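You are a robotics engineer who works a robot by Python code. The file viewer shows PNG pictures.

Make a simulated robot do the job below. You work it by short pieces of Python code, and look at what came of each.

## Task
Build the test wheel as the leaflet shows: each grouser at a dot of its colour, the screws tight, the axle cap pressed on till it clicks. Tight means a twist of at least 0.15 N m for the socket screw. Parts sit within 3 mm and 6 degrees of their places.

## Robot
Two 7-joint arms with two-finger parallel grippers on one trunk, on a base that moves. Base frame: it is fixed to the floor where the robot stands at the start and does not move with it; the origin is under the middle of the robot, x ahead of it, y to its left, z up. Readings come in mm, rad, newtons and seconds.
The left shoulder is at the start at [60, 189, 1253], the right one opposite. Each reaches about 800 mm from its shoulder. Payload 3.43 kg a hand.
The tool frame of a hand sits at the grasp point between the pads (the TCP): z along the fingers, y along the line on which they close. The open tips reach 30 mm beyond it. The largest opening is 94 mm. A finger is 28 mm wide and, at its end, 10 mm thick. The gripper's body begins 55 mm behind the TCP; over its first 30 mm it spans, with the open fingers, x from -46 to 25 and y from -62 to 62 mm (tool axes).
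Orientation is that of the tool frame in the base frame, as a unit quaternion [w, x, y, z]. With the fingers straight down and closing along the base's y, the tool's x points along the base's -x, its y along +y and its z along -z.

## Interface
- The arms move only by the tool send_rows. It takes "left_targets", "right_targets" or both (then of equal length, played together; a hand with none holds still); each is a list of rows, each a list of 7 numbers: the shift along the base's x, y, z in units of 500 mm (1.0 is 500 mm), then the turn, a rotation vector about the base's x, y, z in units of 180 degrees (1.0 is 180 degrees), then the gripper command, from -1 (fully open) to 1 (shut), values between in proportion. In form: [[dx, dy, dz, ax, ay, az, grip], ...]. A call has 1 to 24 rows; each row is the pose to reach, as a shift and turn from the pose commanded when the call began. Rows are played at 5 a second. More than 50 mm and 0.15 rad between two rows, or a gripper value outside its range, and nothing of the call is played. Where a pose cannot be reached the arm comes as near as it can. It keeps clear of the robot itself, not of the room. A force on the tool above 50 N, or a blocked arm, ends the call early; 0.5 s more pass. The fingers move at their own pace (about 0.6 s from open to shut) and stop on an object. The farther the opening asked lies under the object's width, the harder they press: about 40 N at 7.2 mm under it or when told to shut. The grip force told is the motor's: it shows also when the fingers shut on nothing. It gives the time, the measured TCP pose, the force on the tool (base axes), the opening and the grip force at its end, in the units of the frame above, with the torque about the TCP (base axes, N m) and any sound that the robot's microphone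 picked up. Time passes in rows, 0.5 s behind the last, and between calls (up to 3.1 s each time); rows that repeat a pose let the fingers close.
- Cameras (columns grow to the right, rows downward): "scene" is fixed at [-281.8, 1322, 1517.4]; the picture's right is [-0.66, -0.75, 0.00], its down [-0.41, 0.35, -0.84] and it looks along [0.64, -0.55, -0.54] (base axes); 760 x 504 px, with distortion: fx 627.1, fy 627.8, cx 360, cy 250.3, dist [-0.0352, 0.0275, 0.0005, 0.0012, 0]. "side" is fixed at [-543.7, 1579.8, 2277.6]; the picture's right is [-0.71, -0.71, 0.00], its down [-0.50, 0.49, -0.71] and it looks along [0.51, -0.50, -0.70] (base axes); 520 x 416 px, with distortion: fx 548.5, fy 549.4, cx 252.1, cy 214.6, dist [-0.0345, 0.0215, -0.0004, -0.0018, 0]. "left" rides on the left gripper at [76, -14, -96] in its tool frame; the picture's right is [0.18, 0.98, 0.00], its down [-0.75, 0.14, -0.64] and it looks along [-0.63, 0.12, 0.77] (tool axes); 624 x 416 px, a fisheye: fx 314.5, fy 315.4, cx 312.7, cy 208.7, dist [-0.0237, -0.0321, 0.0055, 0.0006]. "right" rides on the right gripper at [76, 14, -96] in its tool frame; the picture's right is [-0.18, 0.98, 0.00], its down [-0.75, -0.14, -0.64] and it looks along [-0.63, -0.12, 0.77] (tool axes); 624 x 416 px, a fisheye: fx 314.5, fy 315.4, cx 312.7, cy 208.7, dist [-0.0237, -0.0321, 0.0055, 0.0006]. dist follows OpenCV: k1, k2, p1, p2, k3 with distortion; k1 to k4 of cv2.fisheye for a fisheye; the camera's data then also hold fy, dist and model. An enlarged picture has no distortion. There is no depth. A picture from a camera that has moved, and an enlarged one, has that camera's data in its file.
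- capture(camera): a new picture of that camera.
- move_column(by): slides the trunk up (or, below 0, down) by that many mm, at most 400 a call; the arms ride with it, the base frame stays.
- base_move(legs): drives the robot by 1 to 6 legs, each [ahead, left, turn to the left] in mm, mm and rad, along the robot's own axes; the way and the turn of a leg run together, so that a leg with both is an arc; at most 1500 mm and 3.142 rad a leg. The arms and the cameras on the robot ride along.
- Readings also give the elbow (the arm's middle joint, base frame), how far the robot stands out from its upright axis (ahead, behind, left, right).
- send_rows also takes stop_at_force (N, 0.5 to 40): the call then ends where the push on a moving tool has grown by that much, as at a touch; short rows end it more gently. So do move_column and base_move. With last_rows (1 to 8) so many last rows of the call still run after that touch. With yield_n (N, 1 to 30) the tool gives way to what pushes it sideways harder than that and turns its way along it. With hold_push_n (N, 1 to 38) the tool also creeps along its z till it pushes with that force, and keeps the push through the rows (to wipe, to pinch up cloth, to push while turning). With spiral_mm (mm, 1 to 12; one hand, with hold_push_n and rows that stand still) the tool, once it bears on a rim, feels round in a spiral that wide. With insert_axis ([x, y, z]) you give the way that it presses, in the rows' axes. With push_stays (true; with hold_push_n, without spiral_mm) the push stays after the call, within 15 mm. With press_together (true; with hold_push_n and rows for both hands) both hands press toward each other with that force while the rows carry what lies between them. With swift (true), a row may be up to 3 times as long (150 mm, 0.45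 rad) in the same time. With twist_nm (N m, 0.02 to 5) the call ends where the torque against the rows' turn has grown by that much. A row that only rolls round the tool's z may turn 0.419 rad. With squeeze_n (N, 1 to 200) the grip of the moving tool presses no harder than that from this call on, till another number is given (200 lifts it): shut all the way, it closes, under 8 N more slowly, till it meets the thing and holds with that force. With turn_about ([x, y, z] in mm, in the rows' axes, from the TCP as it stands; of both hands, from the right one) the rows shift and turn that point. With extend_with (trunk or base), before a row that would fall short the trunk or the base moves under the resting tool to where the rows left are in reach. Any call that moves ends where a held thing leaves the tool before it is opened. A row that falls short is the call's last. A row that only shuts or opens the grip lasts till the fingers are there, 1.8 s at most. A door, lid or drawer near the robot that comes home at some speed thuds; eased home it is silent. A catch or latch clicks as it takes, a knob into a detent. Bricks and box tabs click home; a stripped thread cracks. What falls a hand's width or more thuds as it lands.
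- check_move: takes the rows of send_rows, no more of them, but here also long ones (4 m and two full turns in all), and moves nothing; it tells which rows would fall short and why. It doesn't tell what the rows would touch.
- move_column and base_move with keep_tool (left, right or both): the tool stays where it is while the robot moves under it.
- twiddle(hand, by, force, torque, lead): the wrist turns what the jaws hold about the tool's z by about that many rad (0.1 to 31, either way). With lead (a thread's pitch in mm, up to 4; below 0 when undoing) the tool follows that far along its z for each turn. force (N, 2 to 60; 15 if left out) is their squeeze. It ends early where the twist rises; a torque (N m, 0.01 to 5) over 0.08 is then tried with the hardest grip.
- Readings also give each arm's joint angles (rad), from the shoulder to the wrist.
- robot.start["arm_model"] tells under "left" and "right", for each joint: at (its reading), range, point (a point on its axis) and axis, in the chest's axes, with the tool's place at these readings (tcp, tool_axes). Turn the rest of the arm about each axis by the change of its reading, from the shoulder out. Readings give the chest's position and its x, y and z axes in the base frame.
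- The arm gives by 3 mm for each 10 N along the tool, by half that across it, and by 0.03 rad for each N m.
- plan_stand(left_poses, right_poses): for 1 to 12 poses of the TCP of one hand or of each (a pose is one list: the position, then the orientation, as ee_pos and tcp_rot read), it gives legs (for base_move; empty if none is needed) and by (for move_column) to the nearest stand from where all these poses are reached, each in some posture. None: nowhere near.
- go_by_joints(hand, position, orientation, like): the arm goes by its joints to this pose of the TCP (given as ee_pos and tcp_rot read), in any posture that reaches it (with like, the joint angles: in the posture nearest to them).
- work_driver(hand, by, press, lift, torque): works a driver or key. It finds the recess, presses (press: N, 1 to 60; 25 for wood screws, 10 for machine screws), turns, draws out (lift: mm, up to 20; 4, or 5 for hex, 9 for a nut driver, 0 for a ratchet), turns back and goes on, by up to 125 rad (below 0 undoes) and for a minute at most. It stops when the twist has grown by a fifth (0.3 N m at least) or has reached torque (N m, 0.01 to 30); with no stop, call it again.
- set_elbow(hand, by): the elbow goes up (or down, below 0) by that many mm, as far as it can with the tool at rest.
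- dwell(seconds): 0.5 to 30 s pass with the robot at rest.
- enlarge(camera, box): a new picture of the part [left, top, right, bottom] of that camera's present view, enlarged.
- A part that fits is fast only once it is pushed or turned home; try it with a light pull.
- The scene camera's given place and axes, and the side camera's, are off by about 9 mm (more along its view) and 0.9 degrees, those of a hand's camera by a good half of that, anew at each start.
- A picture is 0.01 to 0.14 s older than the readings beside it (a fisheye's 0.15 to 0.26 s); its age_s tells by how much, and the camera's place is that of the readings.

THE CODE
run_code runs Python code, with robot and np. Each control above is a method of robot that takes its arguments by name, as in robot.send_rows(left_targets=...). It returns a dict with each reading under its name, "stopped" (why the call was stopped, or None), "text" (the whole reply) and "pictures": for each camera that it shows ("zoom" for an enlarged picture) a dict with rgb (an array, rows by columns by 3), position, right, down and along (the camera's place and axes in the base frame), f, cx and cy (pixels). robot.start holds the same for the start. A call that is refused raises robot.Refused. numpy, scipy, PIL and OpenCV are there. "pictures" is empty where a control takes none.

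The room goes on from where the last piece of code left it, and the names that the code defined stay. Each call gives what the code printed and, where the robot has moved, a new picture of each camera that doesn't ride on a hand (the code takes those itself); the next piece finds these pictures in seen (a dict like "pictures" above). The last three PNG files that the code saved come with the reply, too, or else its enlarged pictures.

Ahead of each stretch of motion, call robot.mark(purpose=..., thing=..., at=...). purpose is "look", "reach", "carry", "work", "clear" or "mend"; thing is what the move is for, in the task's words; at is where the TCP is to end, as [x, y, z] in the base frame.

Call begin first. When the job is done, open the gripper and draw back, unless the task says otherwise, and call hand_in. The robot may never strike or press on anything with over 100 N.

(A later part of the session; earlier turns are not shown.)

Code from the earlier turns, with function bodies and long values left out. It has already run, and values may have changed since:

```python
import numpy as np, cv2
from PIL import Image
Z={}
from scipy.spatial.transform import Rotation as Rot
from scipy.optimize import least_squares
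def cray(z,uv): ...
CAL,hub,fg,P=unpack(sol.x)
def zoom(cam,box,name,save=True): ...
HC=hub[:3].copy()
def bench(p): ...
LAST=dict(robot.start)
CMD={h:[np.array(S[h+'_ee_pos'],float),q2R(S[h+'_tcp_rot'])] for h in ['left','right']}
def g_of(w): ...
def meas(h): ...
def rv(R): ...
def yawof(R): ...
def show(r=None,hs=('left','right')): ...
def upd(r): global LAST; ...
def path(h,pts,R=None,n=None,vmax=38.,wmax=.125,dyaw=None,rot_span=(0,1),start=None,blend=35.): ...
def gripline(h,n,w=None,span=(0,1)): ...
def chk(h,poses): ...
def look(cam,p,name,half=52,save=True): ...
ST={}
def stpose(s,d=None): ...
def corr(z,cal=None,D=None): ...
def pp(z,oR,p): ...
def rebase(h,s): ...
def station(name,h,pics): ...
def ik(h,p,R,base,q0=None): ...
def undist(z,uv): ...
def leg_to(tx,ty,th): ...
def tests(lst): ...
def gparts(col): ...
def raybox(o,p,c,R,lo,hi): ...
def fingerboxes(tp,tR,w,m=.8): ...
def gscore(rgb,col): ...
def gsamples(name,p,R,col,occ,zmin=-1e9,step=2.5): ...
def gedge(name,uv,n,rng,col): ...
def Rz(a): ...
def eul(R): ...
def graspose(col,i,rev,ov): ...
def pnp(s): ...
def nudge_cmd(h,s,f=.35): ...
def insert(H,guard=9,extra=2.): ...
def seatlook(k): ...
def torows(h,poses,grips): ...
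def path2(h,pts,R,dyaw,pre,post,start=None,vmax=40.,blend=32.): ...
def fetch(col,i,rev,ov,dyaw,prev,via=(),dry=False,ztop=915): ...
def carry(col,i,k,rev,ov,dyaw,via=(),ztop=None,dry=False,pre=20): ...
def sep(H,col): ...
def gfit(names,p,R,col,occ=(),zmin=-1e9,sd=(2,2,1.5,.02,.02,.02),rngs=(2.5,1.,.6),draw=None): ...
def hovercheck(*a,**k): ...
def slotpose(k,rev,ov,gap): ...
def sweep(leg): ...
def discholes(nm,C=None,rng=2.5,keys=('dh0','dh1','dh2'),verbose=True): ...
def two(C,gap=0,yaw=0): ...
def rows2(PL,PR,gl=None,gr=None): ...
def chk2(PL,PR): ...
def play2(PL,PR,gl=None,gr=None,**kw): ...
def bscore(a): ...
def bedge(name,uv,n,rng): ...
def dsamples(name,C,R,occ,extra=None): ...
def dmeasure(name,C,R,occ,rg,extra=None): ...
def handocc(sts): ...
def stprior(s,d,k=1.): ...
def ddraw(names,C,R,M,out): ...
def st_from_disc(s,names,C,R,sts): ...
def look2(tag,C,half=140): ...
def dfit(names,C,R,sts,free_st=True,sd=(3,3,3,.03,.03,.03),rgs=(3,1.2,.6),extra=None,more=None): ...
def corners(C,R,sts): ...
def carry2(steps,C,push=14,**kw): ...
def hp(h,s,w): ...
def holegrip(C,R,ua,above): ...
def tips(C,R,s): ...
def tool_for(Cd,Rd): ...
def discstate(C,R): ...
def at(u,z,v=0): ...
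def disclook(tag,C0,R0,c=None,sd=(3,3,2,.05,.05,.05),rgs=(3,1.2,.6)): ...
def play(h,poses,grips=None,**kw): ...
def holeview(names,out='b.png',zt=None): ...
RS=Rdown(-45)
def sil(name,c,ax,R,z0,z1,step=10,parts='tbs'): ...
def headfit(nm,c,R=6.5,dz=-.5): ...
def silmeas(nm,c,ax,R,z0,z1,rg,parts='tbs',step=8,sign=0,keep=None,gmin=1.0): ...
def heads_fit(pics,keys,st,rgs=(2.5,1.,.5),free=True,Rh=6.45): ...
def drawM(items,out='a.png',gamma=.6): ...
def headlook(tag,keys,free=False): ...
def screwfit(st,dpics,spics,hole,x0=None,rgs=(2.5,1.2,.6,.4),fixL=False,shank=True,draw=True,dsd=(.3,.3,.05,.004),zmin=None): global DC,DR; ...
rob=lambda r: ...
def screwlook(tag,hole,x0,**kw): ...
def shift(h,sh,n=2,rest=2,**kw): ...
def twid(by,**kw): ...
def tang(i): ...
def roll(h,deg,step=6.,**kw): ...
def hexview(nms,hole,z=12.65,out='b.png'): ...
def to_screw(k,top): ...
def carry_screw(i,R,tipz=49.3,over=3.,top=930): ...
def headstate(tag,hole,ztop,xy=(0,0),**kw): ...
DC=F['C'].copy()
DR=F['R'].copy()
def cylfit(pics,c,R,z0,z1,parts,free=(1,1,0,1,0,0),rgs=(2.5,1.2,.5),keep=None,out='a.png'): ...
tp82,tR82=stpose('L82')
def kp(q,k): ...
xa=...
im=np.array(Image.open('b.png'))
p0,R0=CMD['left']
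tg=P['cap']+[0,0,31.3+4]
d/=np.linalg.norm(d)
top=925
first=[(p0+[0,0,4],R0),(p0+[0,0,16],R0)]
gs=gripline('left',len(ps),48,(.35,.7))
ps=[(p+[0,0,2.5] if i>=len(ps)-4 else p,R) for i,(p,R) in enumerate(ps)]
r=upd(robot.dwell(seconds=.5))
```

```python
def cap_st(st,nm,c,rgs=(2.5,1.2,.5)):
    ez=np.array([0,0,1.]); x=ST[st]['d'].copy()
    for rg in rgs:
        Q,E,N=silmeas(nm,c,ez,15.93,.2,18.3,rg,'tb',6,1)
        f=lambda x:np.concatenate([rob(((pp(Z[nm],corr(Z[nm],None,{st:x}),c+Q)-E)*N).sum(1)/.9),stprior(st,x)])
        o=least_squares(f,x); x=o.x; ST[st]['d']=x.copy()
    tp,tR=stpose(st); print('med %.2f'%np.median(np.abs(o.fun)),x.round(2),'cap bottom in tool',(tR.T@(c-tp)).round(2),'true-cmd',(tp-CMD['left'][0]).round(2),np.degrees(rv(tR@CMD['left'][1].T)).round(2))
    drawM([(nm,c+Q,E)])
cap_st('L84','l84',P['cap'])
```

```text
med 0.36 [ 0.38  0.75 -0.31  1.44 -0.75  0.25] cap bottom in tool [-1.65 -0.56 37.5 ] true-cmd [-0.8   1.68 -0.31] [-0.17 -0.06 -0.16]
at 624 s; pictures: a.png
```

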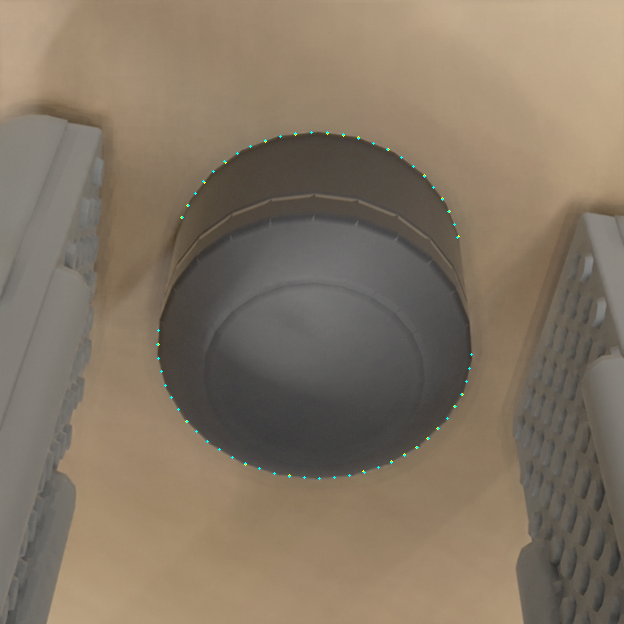

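```python
nudge_cmd('left','L84',.65); p0,R0=CMD['left']; tg=P['cap']+[0,0,34.9]
ps=[((p0+tg)/2,RS),(tg,RS),(tg,RS),(tg,RS),(tg,RS)]
r=play('left',ps,[g_of(46),g_of(42),g_of(38),g_of(31),g_of(22)]); r=upd(robot.dwell(seconds=.5)); show(r,hs=['left'])
look('left',P['cap']+[0,0,11],'l85',70,save=False); station('L85','left',['l85']); look('scene',P['cap']+[0,0,15],'s85',22)
xc=cylfit(['s85'],P['cap'],15.93,0.2,18,'b',free=(1,1,0,0,0,0),rgs=(1.5,.6),out='b.png')
```

```text
t 626.5 stopped: None
left pos [379.8 621.7 818.9] cmd [379.68 621.47 819.1 ] yaw -44.77 roterr(deg) [-0.212  0.088  0.227] F [-0.2, -0.3, 1.6] T [-0.02, 0.0, 0.0] w 30.6 gf 36.3
[380.15 621.91 784.2   15.93   0.2   18.  ] med 0.21 sd [0.05 0.06 0.   0.   0.   0.  ]
at 627 s; pictures: scene, side, s85.png, b.png
```

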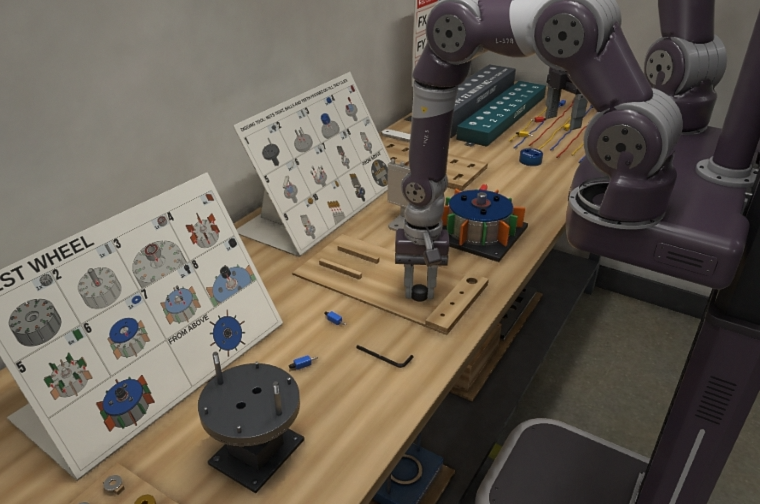

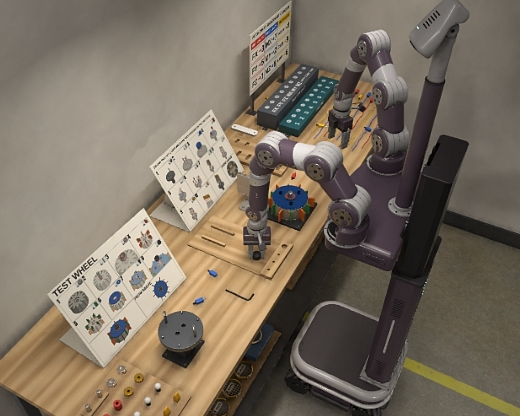

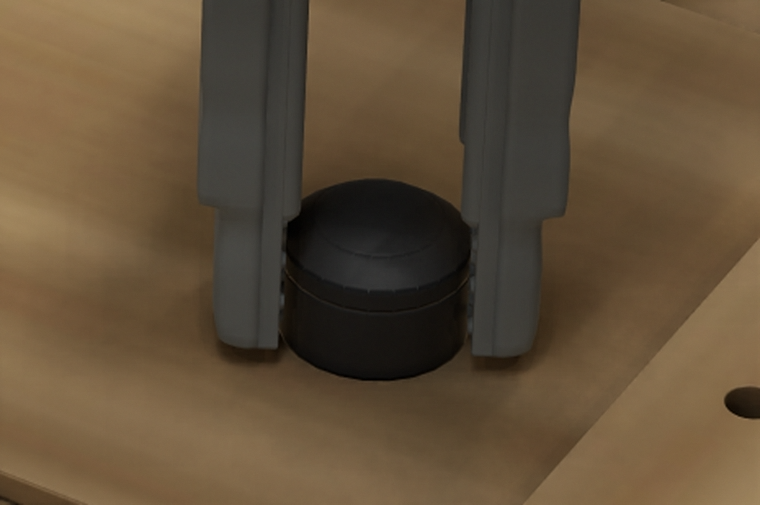

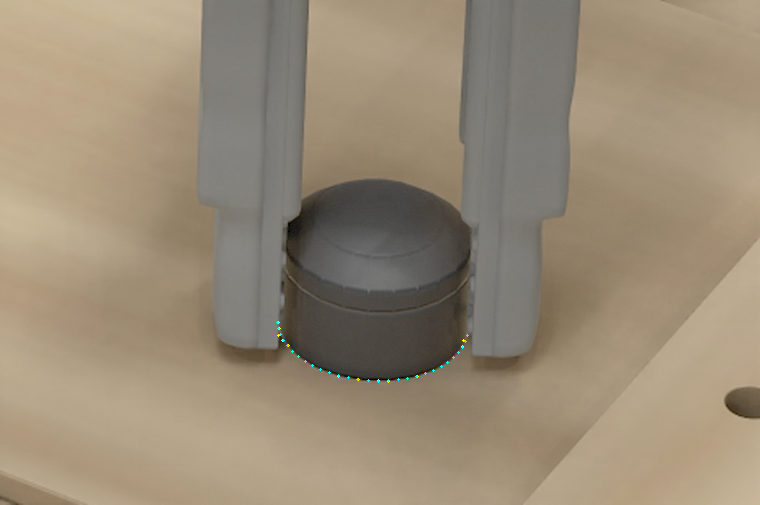

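```python
cc=np.array([380.1,621.9,784.2]); cap_st('L85','l85',cc,rgs=(1.5,.8,.4)); tp,tR=stpose('L85'); CIT=tR.T@(cc-tp); CAX=tR.T@[0,0,1.]; print(CIT,CAX)
rebase('left','L85'); p0,R0=CMD['left']; RC=Rot.from_rotvec([0,0,0]).as_matrix()@R0
hov=P['axtop']+[0,0,4]-RC@CIT; d=hov-p0; d[2]=0; d/=np.linalg.norm(d); top=hov[2]+18
ps=path('left',[p0+[0,0,45],np.array([*(p0+d*130)[:2],top]),np.array([hov[0],hov[1],top]),hov],RC,blend=24); ps+=[ps[-1]]
c=chk('left',ps); print(len(ps),c); assert 'every row' in c
for p,R in ps: print(bench(p).round(0),round(p[2]-35-HC[2]),round(np.linalg.norm((p-HC)[:2])))
robot.mark(purpose='carry',thing='axle cap',at=[float(x) for x in hov])
r=play('left',ps); r=upd(robot.dwell(seconds=.5)); show(r,hs=['left'])
tp,tR=meas('left')
zoom('left',[108,4,516,412],'l86'); look('left',tp+tR@[0,0,33],'l86_s',70); station('L86','left',['l86','l86_s']); look('scene',P['axtop']+[0,0,3],'s86',20); look('scene',HC+[0,0,8],'sw86',36,save=False)
```

```text
med 0.38 [ 0.32  0.26  0.46  0.3  -0.23  1.21] cap bottom in tool [ 0.02  0.06 35.16] true-cmd [0.44 0.49 0.26] [-0.19  0.07  0.3 ]
[ 0.024  0.056 35.157] [-0.001 -0.003 -1.   ]
13 every row is in reach
[540. 489. 829.] -55 284
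[540. 488. 850.] -34 283
[541. 468. 876.] -8 263
[541. 436. 894.] 10 230
[542. 403. 911.] 28 198
[542. 370. 929.] 45 165
[543. 334. 935.] 52 129
[543. 297. 935.] 52 92
[544. 260. 935.] 52 54
[545. 226. 935.] 52 21
[545. 208. 926.] 43 2
[545. 206. 917.] 34 0
[545. 206. 917.] 34 0
t 629.9 stopped: None
left pos [465.3 351.  916.8] cmd [464.763 351.043 917.425] yaw -44.77 roterr(deg) [ 0.132  0.075 -0.069] F [0.4, -0.2, -0.3] T [-0.04, 0.04, 0.03] w 30.6 gf 35.9
at 630 s; pictures: scene, side, l86.png, l86_s.png, s86.png
```

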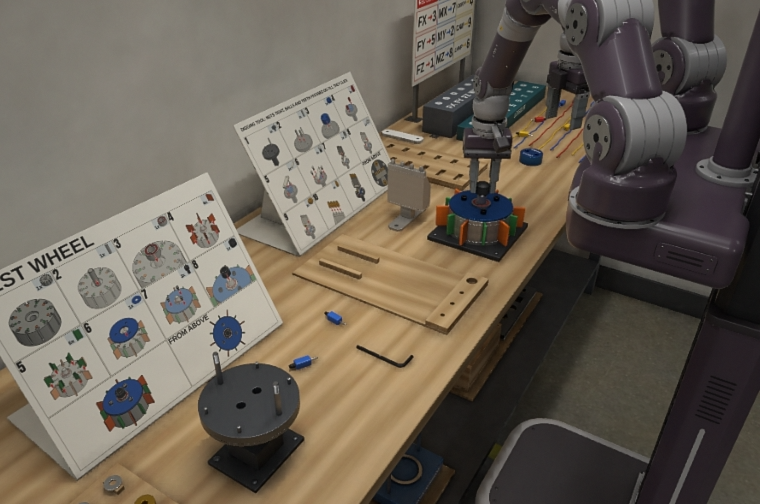

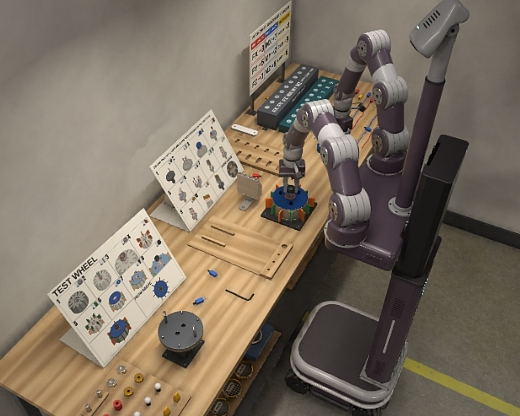

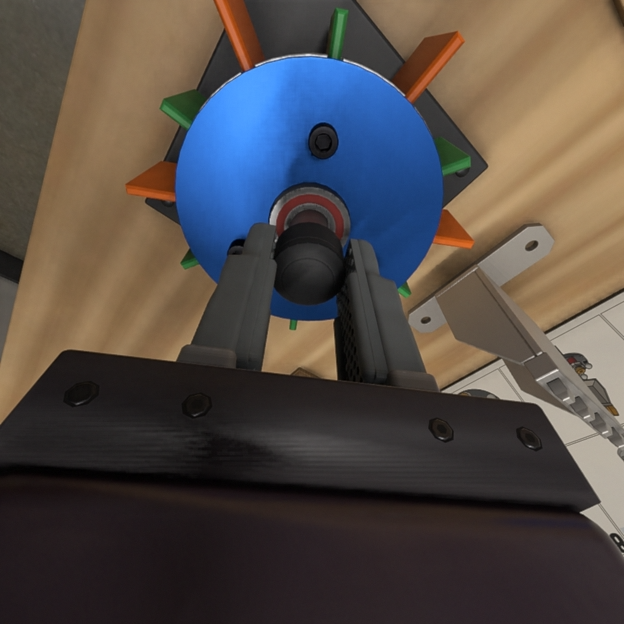

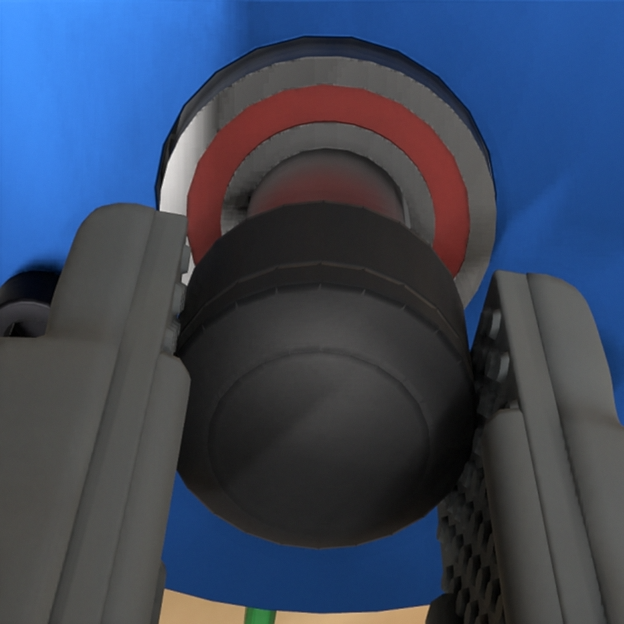

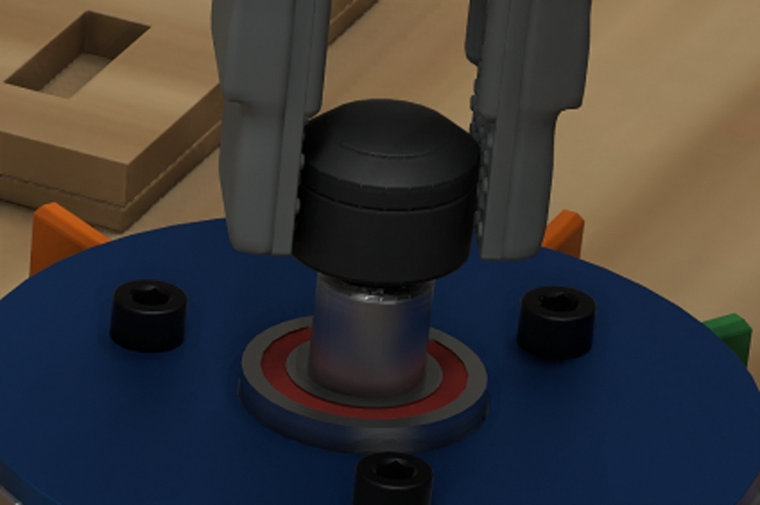

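```python
def capfit(tag,rgs=(2.,1.,.5),csd=.15):
    st='L'+tag; x=np.concatenate([ST[st]['d'],np.zeros(3),np.zeros(2)]); w=LAST['left_width']
    def un(x):
        tp,tR=stpose(st,x[:6]); ax=tR@(CAX+[x[9],x[10],0]); return tp+tR@(CIT+x[6:9]),ax/np.linalg.norm(ax)
    for rg in rgs:
        c,ax=un(x); tp,tR=stpose(st); fb=fingerboxes(tp,tR,w+1.2,.8)
        def occ(o,q):
            d=q-o
            return np.linalg.norm((q-HC)[:2])<50 or any(np.linalg.norm((o+d*(c[2]+zz-o[2])/d[2]-c)[:2])<17.5 for zz in(0,7,14,22)) or any(np.linalg.norm((o+d*(HC[2]+zz-o[2])/d[2]-P['hole%d'%j])[:2])<7.5 for j in range(3) for zz in(5,8,11,14))
        Qd,Ed,Nd=dmeasure('l'+tag,DC,DR,fb,rg,occ); MS=[]
        for nm,pt in[('l%s_s'%tag,'tb'),('s'+tag,'b')]:
            o=corr(Z[nm])[0]; MS.append((nm,*silmeas(nm,c,ax,15.93,.2,18.3,min(rg,1.2),pt,5,1,lambda q,k:not any(raybox(o,q,*b) for b in fb))))
        ax0=ax
        def f(x):
            c,ax=un(x); D={st:x[:6]}; Rr=Rot.from_rotvec(np.cross(ax0,ax)).as_matrix()
            r=[((pp(Z['l'+tag],corr(Z['l'+tag],None,D),DC+Qd@DR.T)-Ed)*Nd).sum(1)/.5]+[((pp(Z[nm],corr(Z[nm],None,D),c+Q@Rr.T)-E)*N).sum(1)/.9 for nm,Q,E,N in MS]
            return np.concatenate([rob(np.concatenate(r))*.7,stprior(st,x[:6],1.3),x[6:9]/csd,x[9:]/(csd*.02)])
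        o=least_squares(f,x,x_scale='jac'); x=o.x; ST[st]['d']=x[:6].copy()
    c,ax=un(x); tp,tR=stpose(st)
    print('med %.2f'%np.median(np.abs(o.fun)),len(Qd),[len(m[1]) for m in MS],x.round(2)); print('cap bottom - axle top',(c-P['axtop']).round(2),'above hub %.2f'%(c[2]-HC[2]),'axis deg',np.degrees(ax[:2]).round(2),'true-cmd',(tp-CMD['left'][0]).round(2),'tips above hub %.2f'%(tp[2]-31.3-HC[2]))
    drawM([(nm,c+Q,E) for nm,Q,E,N in MS],'a.png',.5); return c,ax
c,ax=capfit('86')
xa=cylfit(['s86'],[*P['axtop'][:2],HC[2]],9.9,13,24,'s',free=(1,1,0,1,0,0),rgs=(1.,.5),out='b.png')
xb=cylfit(['l86_s'],[*P['bring'][:2],HC[2]],9.95,9.7,24,'b',free=(1,1,0,0,0,0),rgs=(1.,.5),out='c.png',keep=lambda q,k:(q-HC)[:2]@[-.707,.707]>5)
```

```text
med 0.23 53 [63, 26] [ 1.21 -0.91  0.43 -1.25 -0.19  1.74 -0.07  0.    0.06  0.    0.  ]
cap bottom - axle top [ 1.76 -0.97  3.75] above hub 33.25 axis deg [ 0.08 -0.03] true-cmd [ 1.75 -0.96 -0.19] tips above hub 37.16
[464.88 351.08 848.77   9.92  13.    24.  ] med 0.11 sd [3.04 3.97 0.   0.06 0.   0.  ]
[464.89 351.52 848.77   9.95   9.7   24.  ] med 0.40 sd [0.04 0.04 0.   0.   0.   0.  ]
at 630 s; pictures: a.png, b.png, c.png
```

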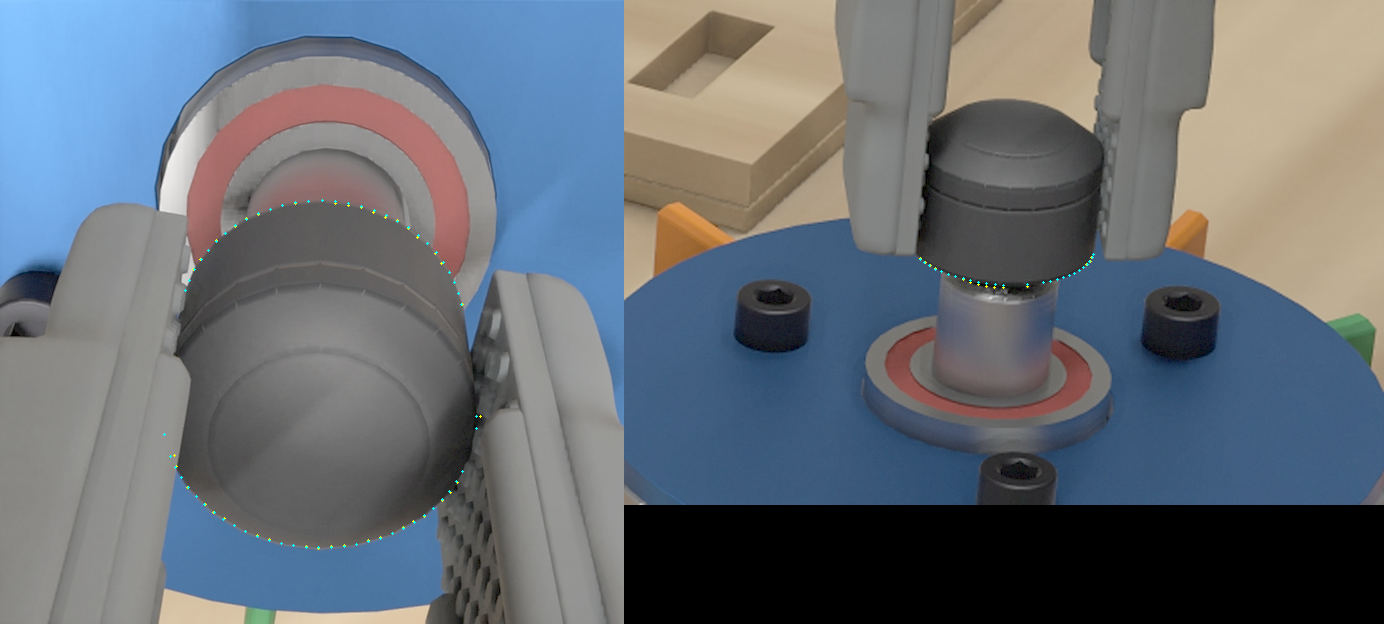

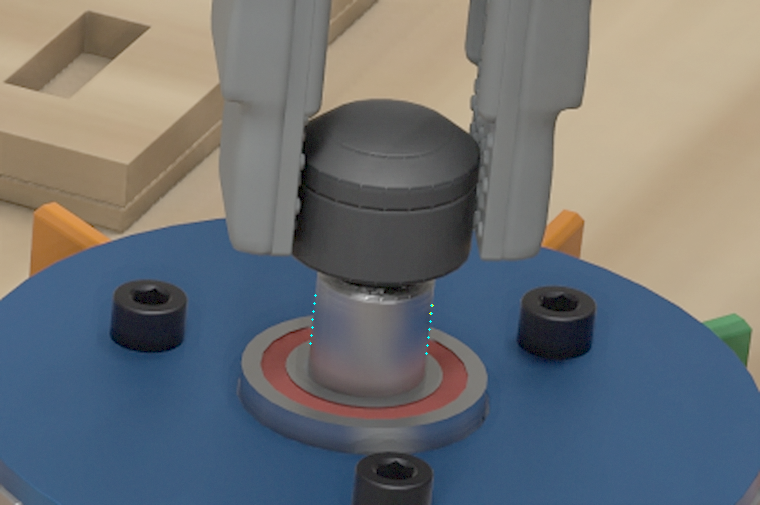

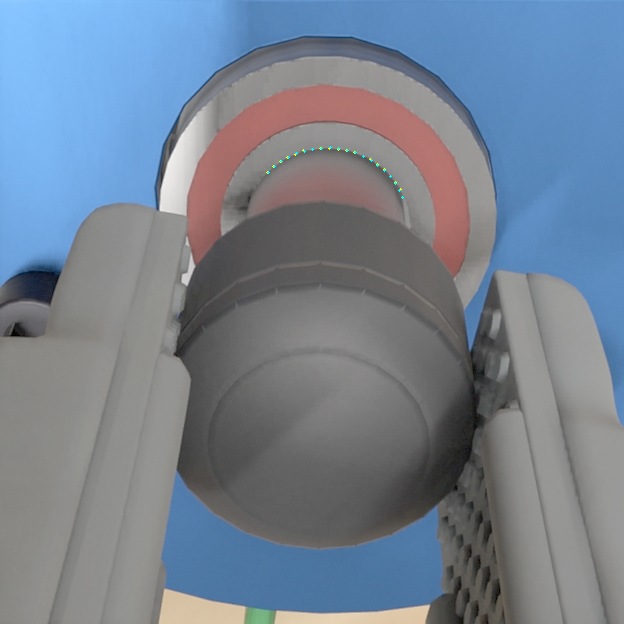

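```python
P['axtop'][:2]=[464.82,351.1]
rebase('left','L86')
r=shift('left',[-1.35,.9,-2.5],n=2,rest=3); show(r,hs=['left'])
def caplook(tag,**kw):
    tp,tR=meas('left')
    zoom('left',[108,4,516,412],'l'+tag,False); look('left',tp+tR@[0,0,33],'l%s_s'%tag,70,False); station('L'+tag,'left',['l'+tag,'l%s_s'%tag]); look('scene',P['axtop']+[0,0,-2],'s'+tag,20,False)
    return capfit(tag,**kw)
c,ax=caplook('87')
```

```text
t 631.0 stopped: None
left pos [464.9 352.5 915.5] cmd [465.159 350.988 914.73 ] yaw -44.77 roterr(deg) [ 0.072  0.011 -0.099] F [-0.5, 0.6, -0.6] T [-0.02, 0.05, 0.0] w 30.6 gf 36.2
  >> left joints allow a turn about the tool's z of: [2.618, -3.316]
med 0.29 51 [64, 29] [-0.59 -0.8  -0.69 -0.99 -0.27  0.32 -0.12  0.04  0.09  0.    0.  ]
cap bottom - axle top [-0.46  0.53  1.3 ] above hub 30.80 axis deg [ 0.07 -0.01] true-cmd [-0.85  0.72  0.08] tips above hub 34.75
at 631 s; pictures: scene, side, a.png
```

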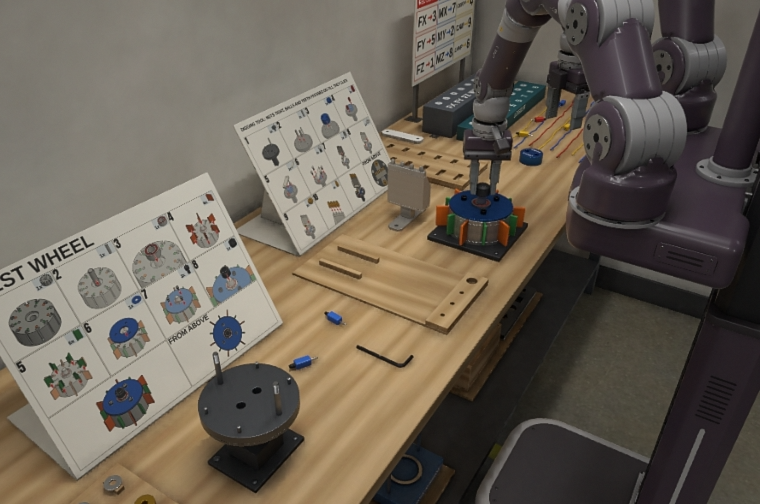

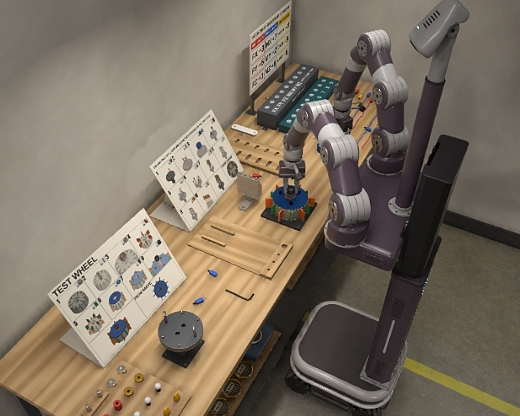

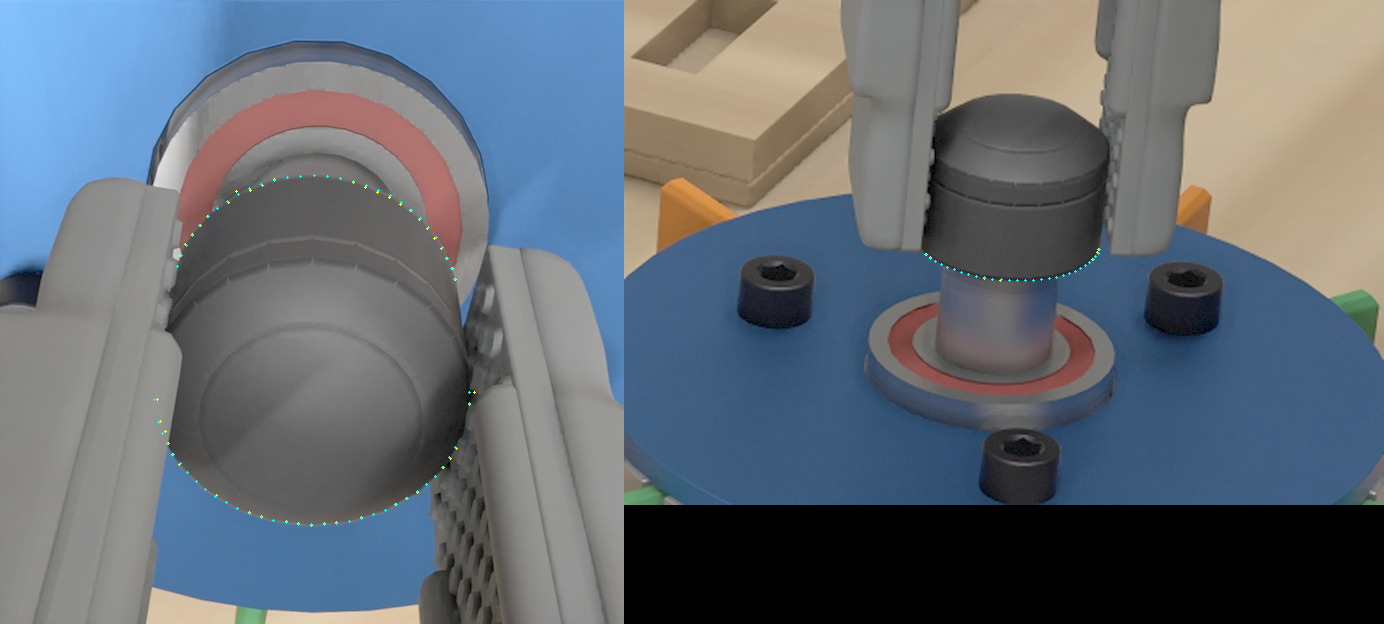

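```python
rebase('left','L87'); p0,R0=CMD['left']
offs=[(.3,-.35,-z) for z in(1,2.5,4.5,6.5,8.5,10.5,12.5,14,15.5,17,18)]
robot.mark(purpose='work',thing='axle cap, pressed on till it clicks',at=[float(x) for x in p0+[.3,-.35,-15.8]])
r=play('left',[(p0+np.array(o),R0) for o in offs],[g_of(20)]*len(offs),stop_at_force=10); show(r,hs=['left'])
r=upd(robot.dwell(seconds=.5)); show(r,hs=['left'])
c,ax=caplook('88',csd=.4)
```

```text
!! stopped in row 11 (left hand): the force on the tool changed by as much as was asked; the commanded pose now lies on the row's line, as far along as the tool got
t 633.9 stopped: stopped in row 11 (left hand): the force on the tool changed by as much as was asked; the commanded pose now lies on the row's line, as far along as the tool got
left pos [463.3 349.1 900.8] cmd [464.608 351.355 900.8  ] yaw -44.67 roterr(deg) [ 0.288 -0.327  0.088] F [1.0, 1.5, 2.8] T [0.09, -0.06, -0.01] w 30.6 gf 36.2
  >> left joints allow a turn about the tool's z of: [2.618, -3.316]
  >> stopped in row 11 (left hand): the force on the tool changed by as much as was asked; the commanded pose now lies on the row's line, as far along as the tool got
t 634.4 stopped: None
left pos [463.1 349.2 900.8] cmd [464.608 351.355 900.8  ] yaw -44.67 roterr(deg) [ 0.288 -0.327  0.088] F [2.1, 1.9, 3.7] T [0.08, -0.1, -0.01] w 30.6 gf 36.4
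med 0.24 54 [63, 29] [ 0.79  0.33  0.04 -0.71 -0.41  0.44 -0.15  0.14  0.14  0.   -0.  ]
cap bottom - axle top [ -0.57  -1.45 -12.72] above hub 16.78 axis deg [-0.48 -0.3 ] true-cmd [-0.71 -1.83  0.04] tips above hub 20.77
at 634 s; pictures: scene, side, a.png
```

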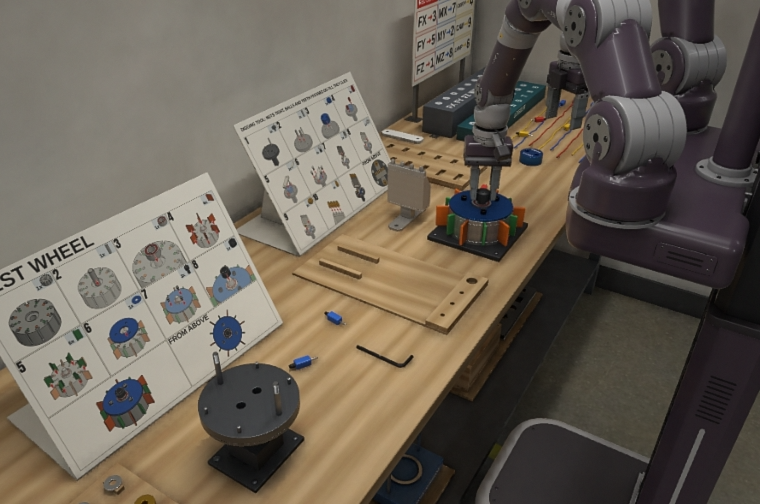

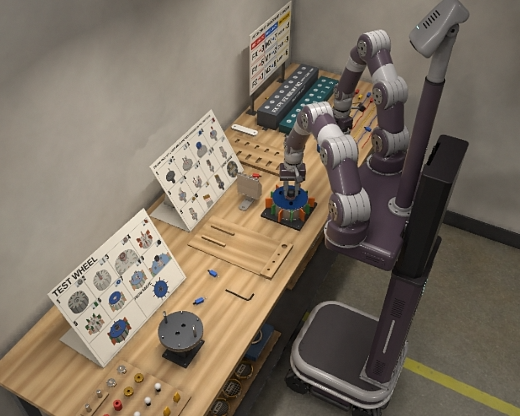

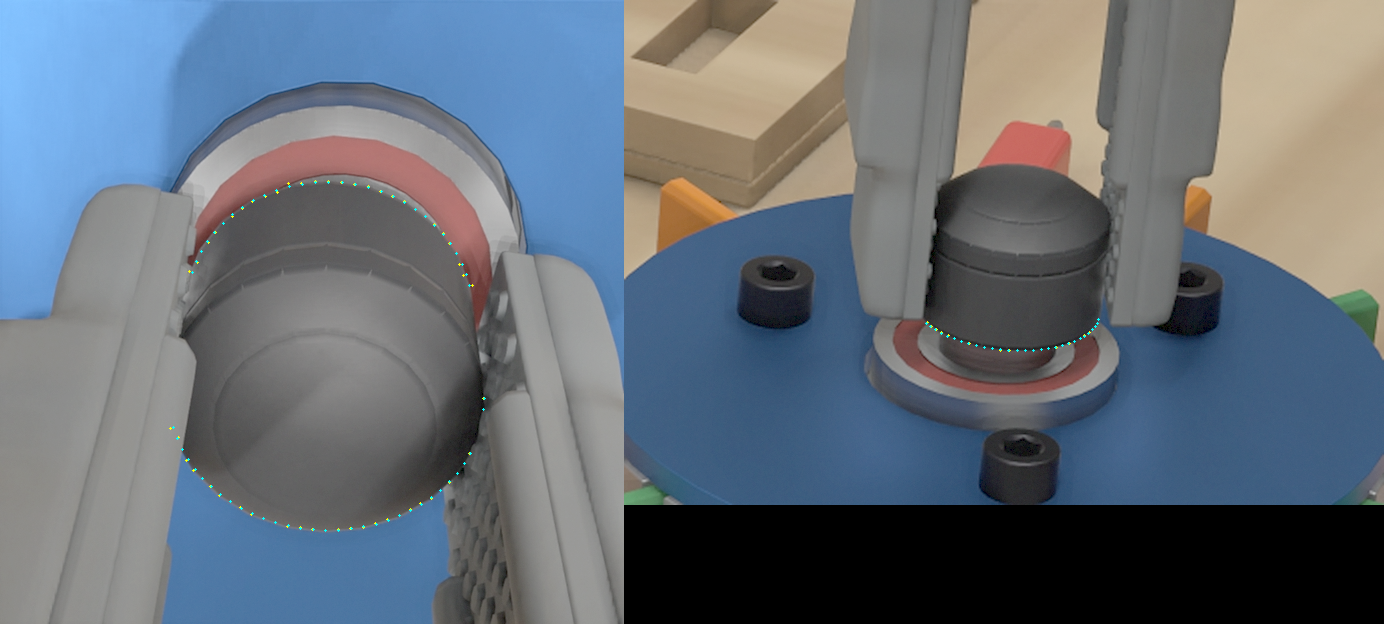

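```python
rebase('left','L88'); p0,R0=CMD['left']
offs=[(.5,1.1,0)]+[(.55,1.3,-z) for z in(1.5,3,4.5,6,7.5,9,10.5,12)]
r=play('left',[(p0+np.array(o),R0) for o in offs],[1.]*len(offs),stop_at_force=28); show(r,hs=['left'])
r=upd(robot.dwell(seconds=.5)); show(r,hs=['left'])
c,ax=caplook('89',csd=1.,rgs=(3,2,1,.5))
```

```text
!! heard: snap
t 636.5 stopped: None
left pos [465.1 352.8 899.5] cmd [464.444 350.828 888.84 ] yaw -44.67 roterr(deg) [-0.364 -0.058 -0.026] F [-1.3, 0.8, 25.6] T [0.06, 0.19, 0.03] w 30.6 gf 35.8
  >> left joints allow a turn about the tool's z of: [2.618, -3.316]
  >> heard: snap
t 637.0 stopped: None
left pos [465.  352.7 899.4] cmd [464.444 350.828 888.84 ] yaw -44.67 roterr(deg) [-0.364 -0.058 -0.026] F [-1.9, 0.7, 26.5] T [0.05, 0.14, 0.0] w 30.6 gf 35.9
med 0.29 52 [63, 28] [ 0.18 -1.64  0.2   1.18  0.66  0.22 -0.22  0.02  0.25  0.   -0.  ]
cap bottom - axle top [  0.69  -0.22 -14.07] above hub 15.43 axis deg [-0.46  0.11] true-cmd [ 0.73  0.23 10.76] tips above hub 19.54
at 637 s; pictures: scene, side, a.png
```

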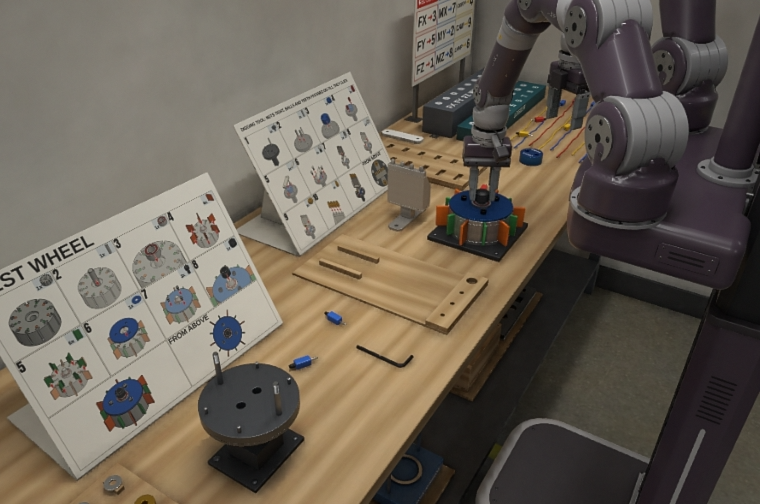

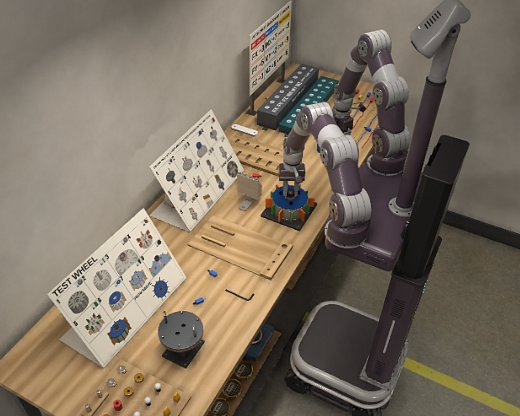

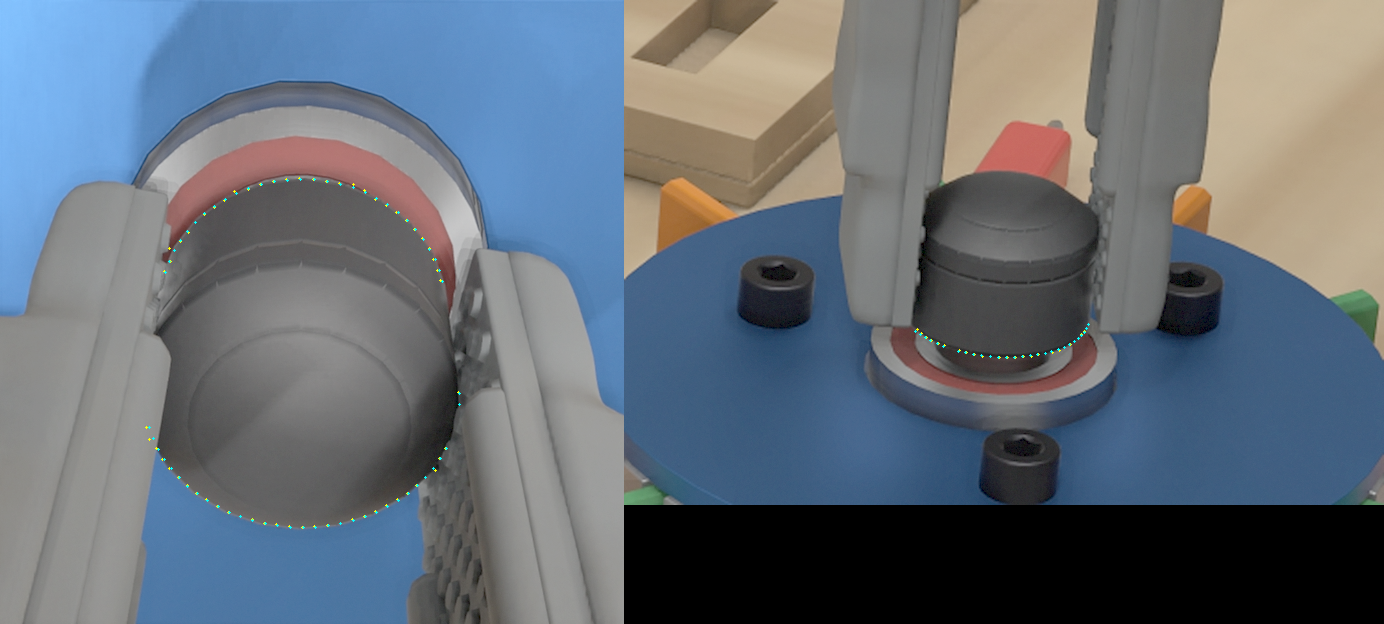

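```python
p0,R0=CMD['left']; tp,tR=stpose('L89'); zn=tp[2]; base=np.array([p0[0]-.5,p0[1],zn])
robot.mark(purpose='work',thing='axle cap, light pull to check',at=[float(x) for x in base+[0,0,2.5]])
ps=[(base+[0,0,z],R0) for z in(-7,-3.5,-.5,1.2,2.5,2.5,2.5,2.5,2.5)]
r=play('left',ps); show(r,hs=['left'])
c,ax=caplook('90',csd=1.,rgs=(3,2,1,.5))
```

```text
t 638.9 stopped: None
left pos [463.8 352.  900.5] cmd [463.944 350.828 902.104] yaw -44.67 roterr(deg) [-0.302 -0.208 -0.026] F [2.6, -0.7, -1.7] T [-0.04, -0.16, -0.02] w 30.6 gf 36.2
  >> left joints allow a turn about the tool's z of: [2.618, -3.316]
med 0.27 52 [64, 29] [ 0.44 -1.15  0.58  1.75  0.33  0.61 -0.19  0.02  0.25  0.    0.  ]
cap bottom - axle top [ -0.16  -0.36 -12.58] above hub 16.92 axis deg [-0.46  0.18] true-cmd [ 0.3   0.02 -1.02] tips above hub 21.02
at 639 s; pictures: scene, side, a.png
```

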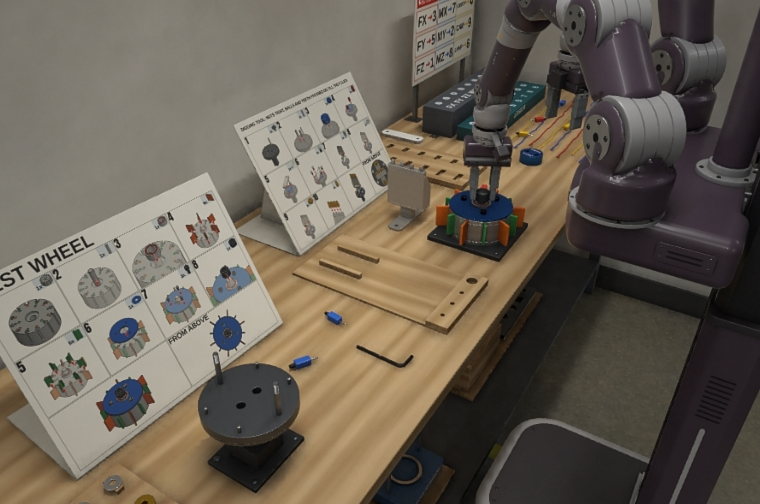

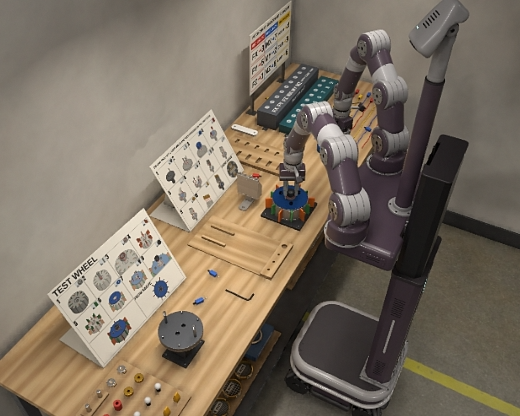

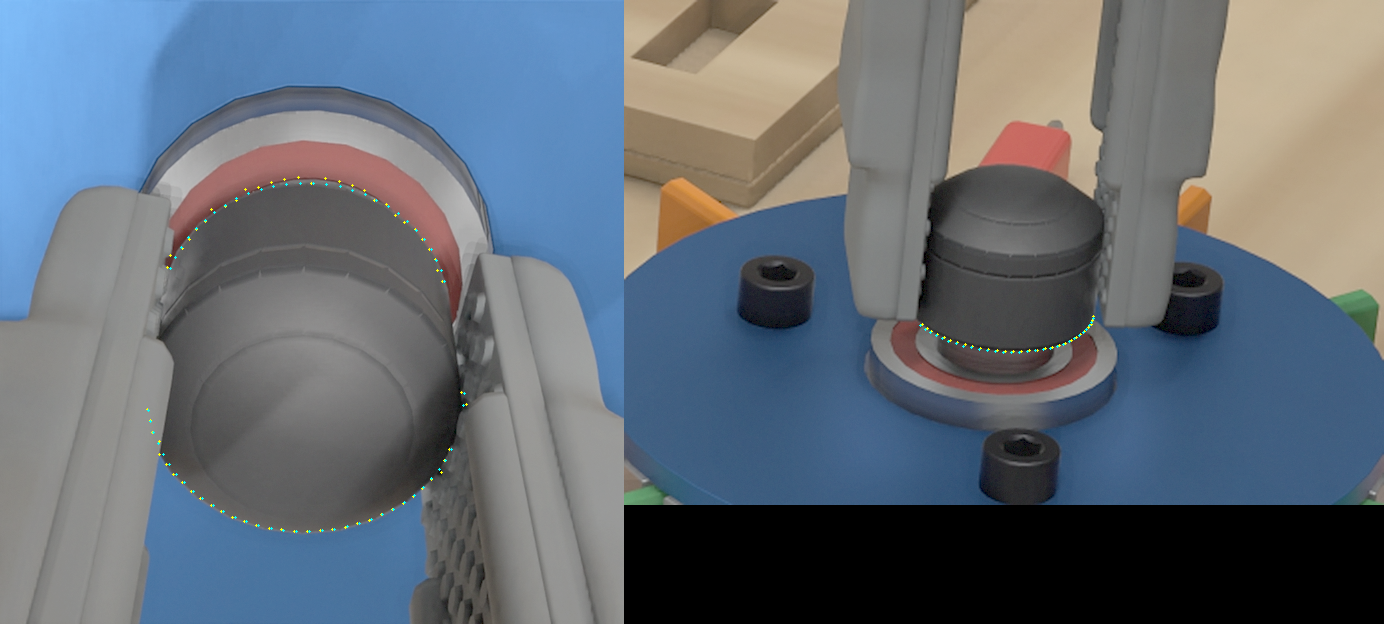

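```python
print(LAST['text'])
base=base+[.3,0,0]
ps=[(base+[0,0,z],R0) for z in(1,-.5,-1.5,-1.5,-1.5,-1.5)]
r=play('left',ps); show(r,hs=['left'])
c,ax=caplook('91',csd=1.,rgs=(3,2,1,.5))
```

```text
time_s: 638.9
left_ee_pos: [463.8, 352.0, 900.5]
left_tcp_rot: [0.004, 0.38, 0.925, 0.0]
left_wrist_force: [2.6, -0.7, -1.7]
left_mean force: [2.72, -0.14, -2.79]
left_ft_torque: [-0.04, -0.16, -0.02]
left_width: 30.6
left_grasp_force: 36.2
left_joint angles: [-0.752, 0.721, 0.527, 1.381, -0.003, 0.506, -0.309]
left_elbow: [315.6, 425.3, 1326.3]
right_ee_pos: [466.2, 75.8, 1000.9]
right_tcp_rot: [-0.003, -0.62, 0.785, -0.001]
right_wrist_force: [-0.3, -0.3, -0.1]
right_mean force: [-0.07, 0.21, 0.06]
right_ft_torque: [-0.02, 0.02, -0.01]
right_width: 69.8
right_grasp_force: 0.1
right_joint angles: [0.642, 0.309, 0.326, 2.138, -0.016, 0.367, -1.679]
right_elbow: [344.4, 124.4, 1444.9]
left joints allow a turn about the tool's z of: [2.618, -3.316]
trunk travel left (down, up): [-761.0, 229.0]
robot x, y, heading: [72.8, 351.2, 0.285]
stands out: [431.0, 245.0, 280.0, 457.0]
chest position: [75.9, 347.4, 1188.0]
chest axes: [[0.9595, 0.2816, -0.0018], [-0.2816, 0.9595, 0.0017], [0.0022, -0.0011, 1.0]]
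t 640.2 stopped: None
left pos [465.4 352.1 899.3] cmd [464.244 350.828 898.104] yaw -44.77 roterr(deg) [-0.345 -0.313 -0.132] F [3.7, -0.9, 4.4] T [-0.02, -0.13, -0.03] w 30.6 gf 35.8
  >> left joints allow a turn about the tool's z of: [2.618, -3.316]
med 0.29 51 [64, 29] [-1.13 -0.88  0.38  0.93  1.03  0.72 -0.37  0.11  0.43 -0.    0.  ]
cap bottom - axle top [  0.1   -0.11 -14.17] above hub 15.33 axis deg [-0.44 -0.13] true-cmd [0.02 0.39 1.58] tips above hub 19.61
at 640 s; pictures: scene, side, a.png
```

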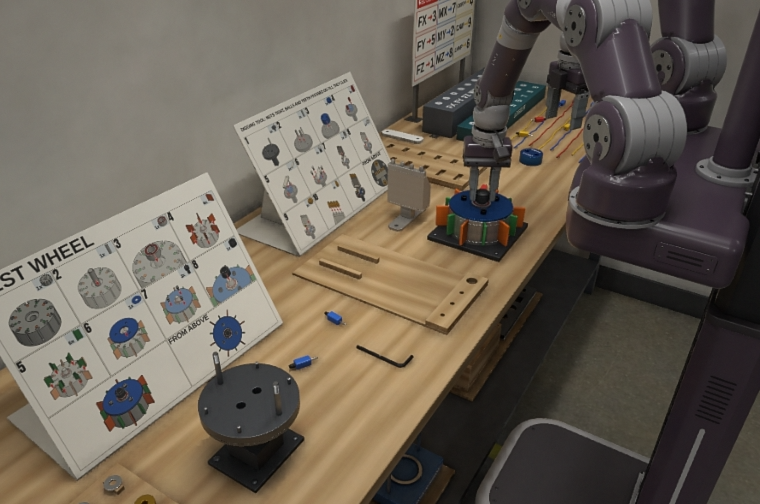

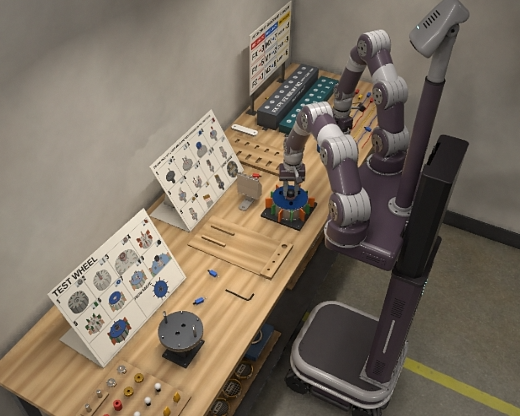

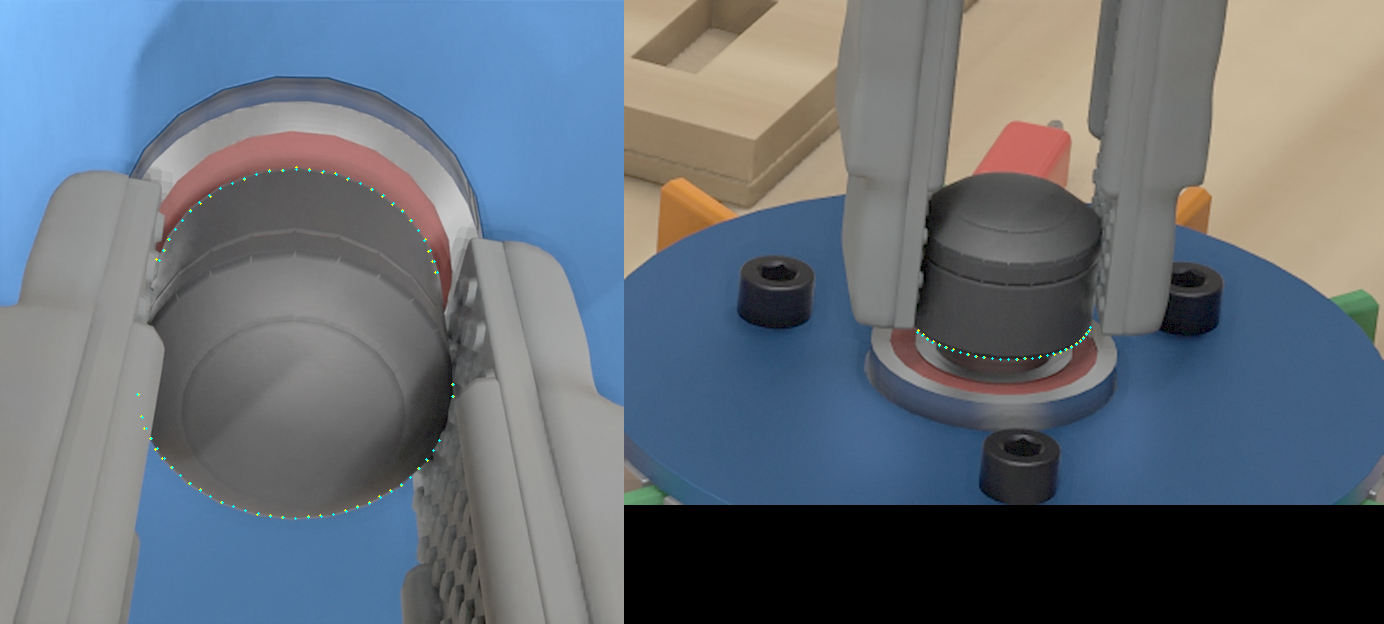

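```python
p0,R0=CMD['left']; pn=p0+[0,0,1.5]; end=np.array([425.,400.,1020.])
first=[(pn,R0),(pn,R0),(pn+[0,0,2],R0)]
ps=first+path('left',[pn+[0,0,55],end],R0,start=first[-1],blend=25); c=chk('left',ps); print(len(ps),c); assert 'every row' in c
robot.mark(purpose='clear',thing='axle cap',at=[float(x) for x in end])
r=play('left',ps,[g_of(44),g_of(50)]+[g_of(52)]*(len(ps)-2)); r=upd(robot.dwell(seconds=.5)); show(r)
look('scene',HC+[0,0,-5],'s92',48); look('side',HC+[0,0,0],'d92',32); look('left',HC+[0,0,0],'l92',150); station('L92','left',['l92'])
```

```text
9 every row is in reach
t 642.9 stopped: None
left pos [ 426.5  402.6 1019.5] cmd [ 425.  400. 1020.] yaw -44.67 roterr(deg) [-0.234  0.26  -0.025] F [0.1, -0.3, 0.0] T [0.02, 0.0, -0.01] w 51.5 gf 0.0
right pos [ 465.9   75.8 1000.8] cmd [ 465.7   77.3 1000.3] yaw 76.60 roterr(deg) [-0.019 -0.161  0.   ] F [-0.1, -0.4, 0.6] T [0.0, 0.0, 0.0] w 69.8 gf 0.2
at 643 s; pictures: scene, side, s92.png, d92.png, l92.png
```

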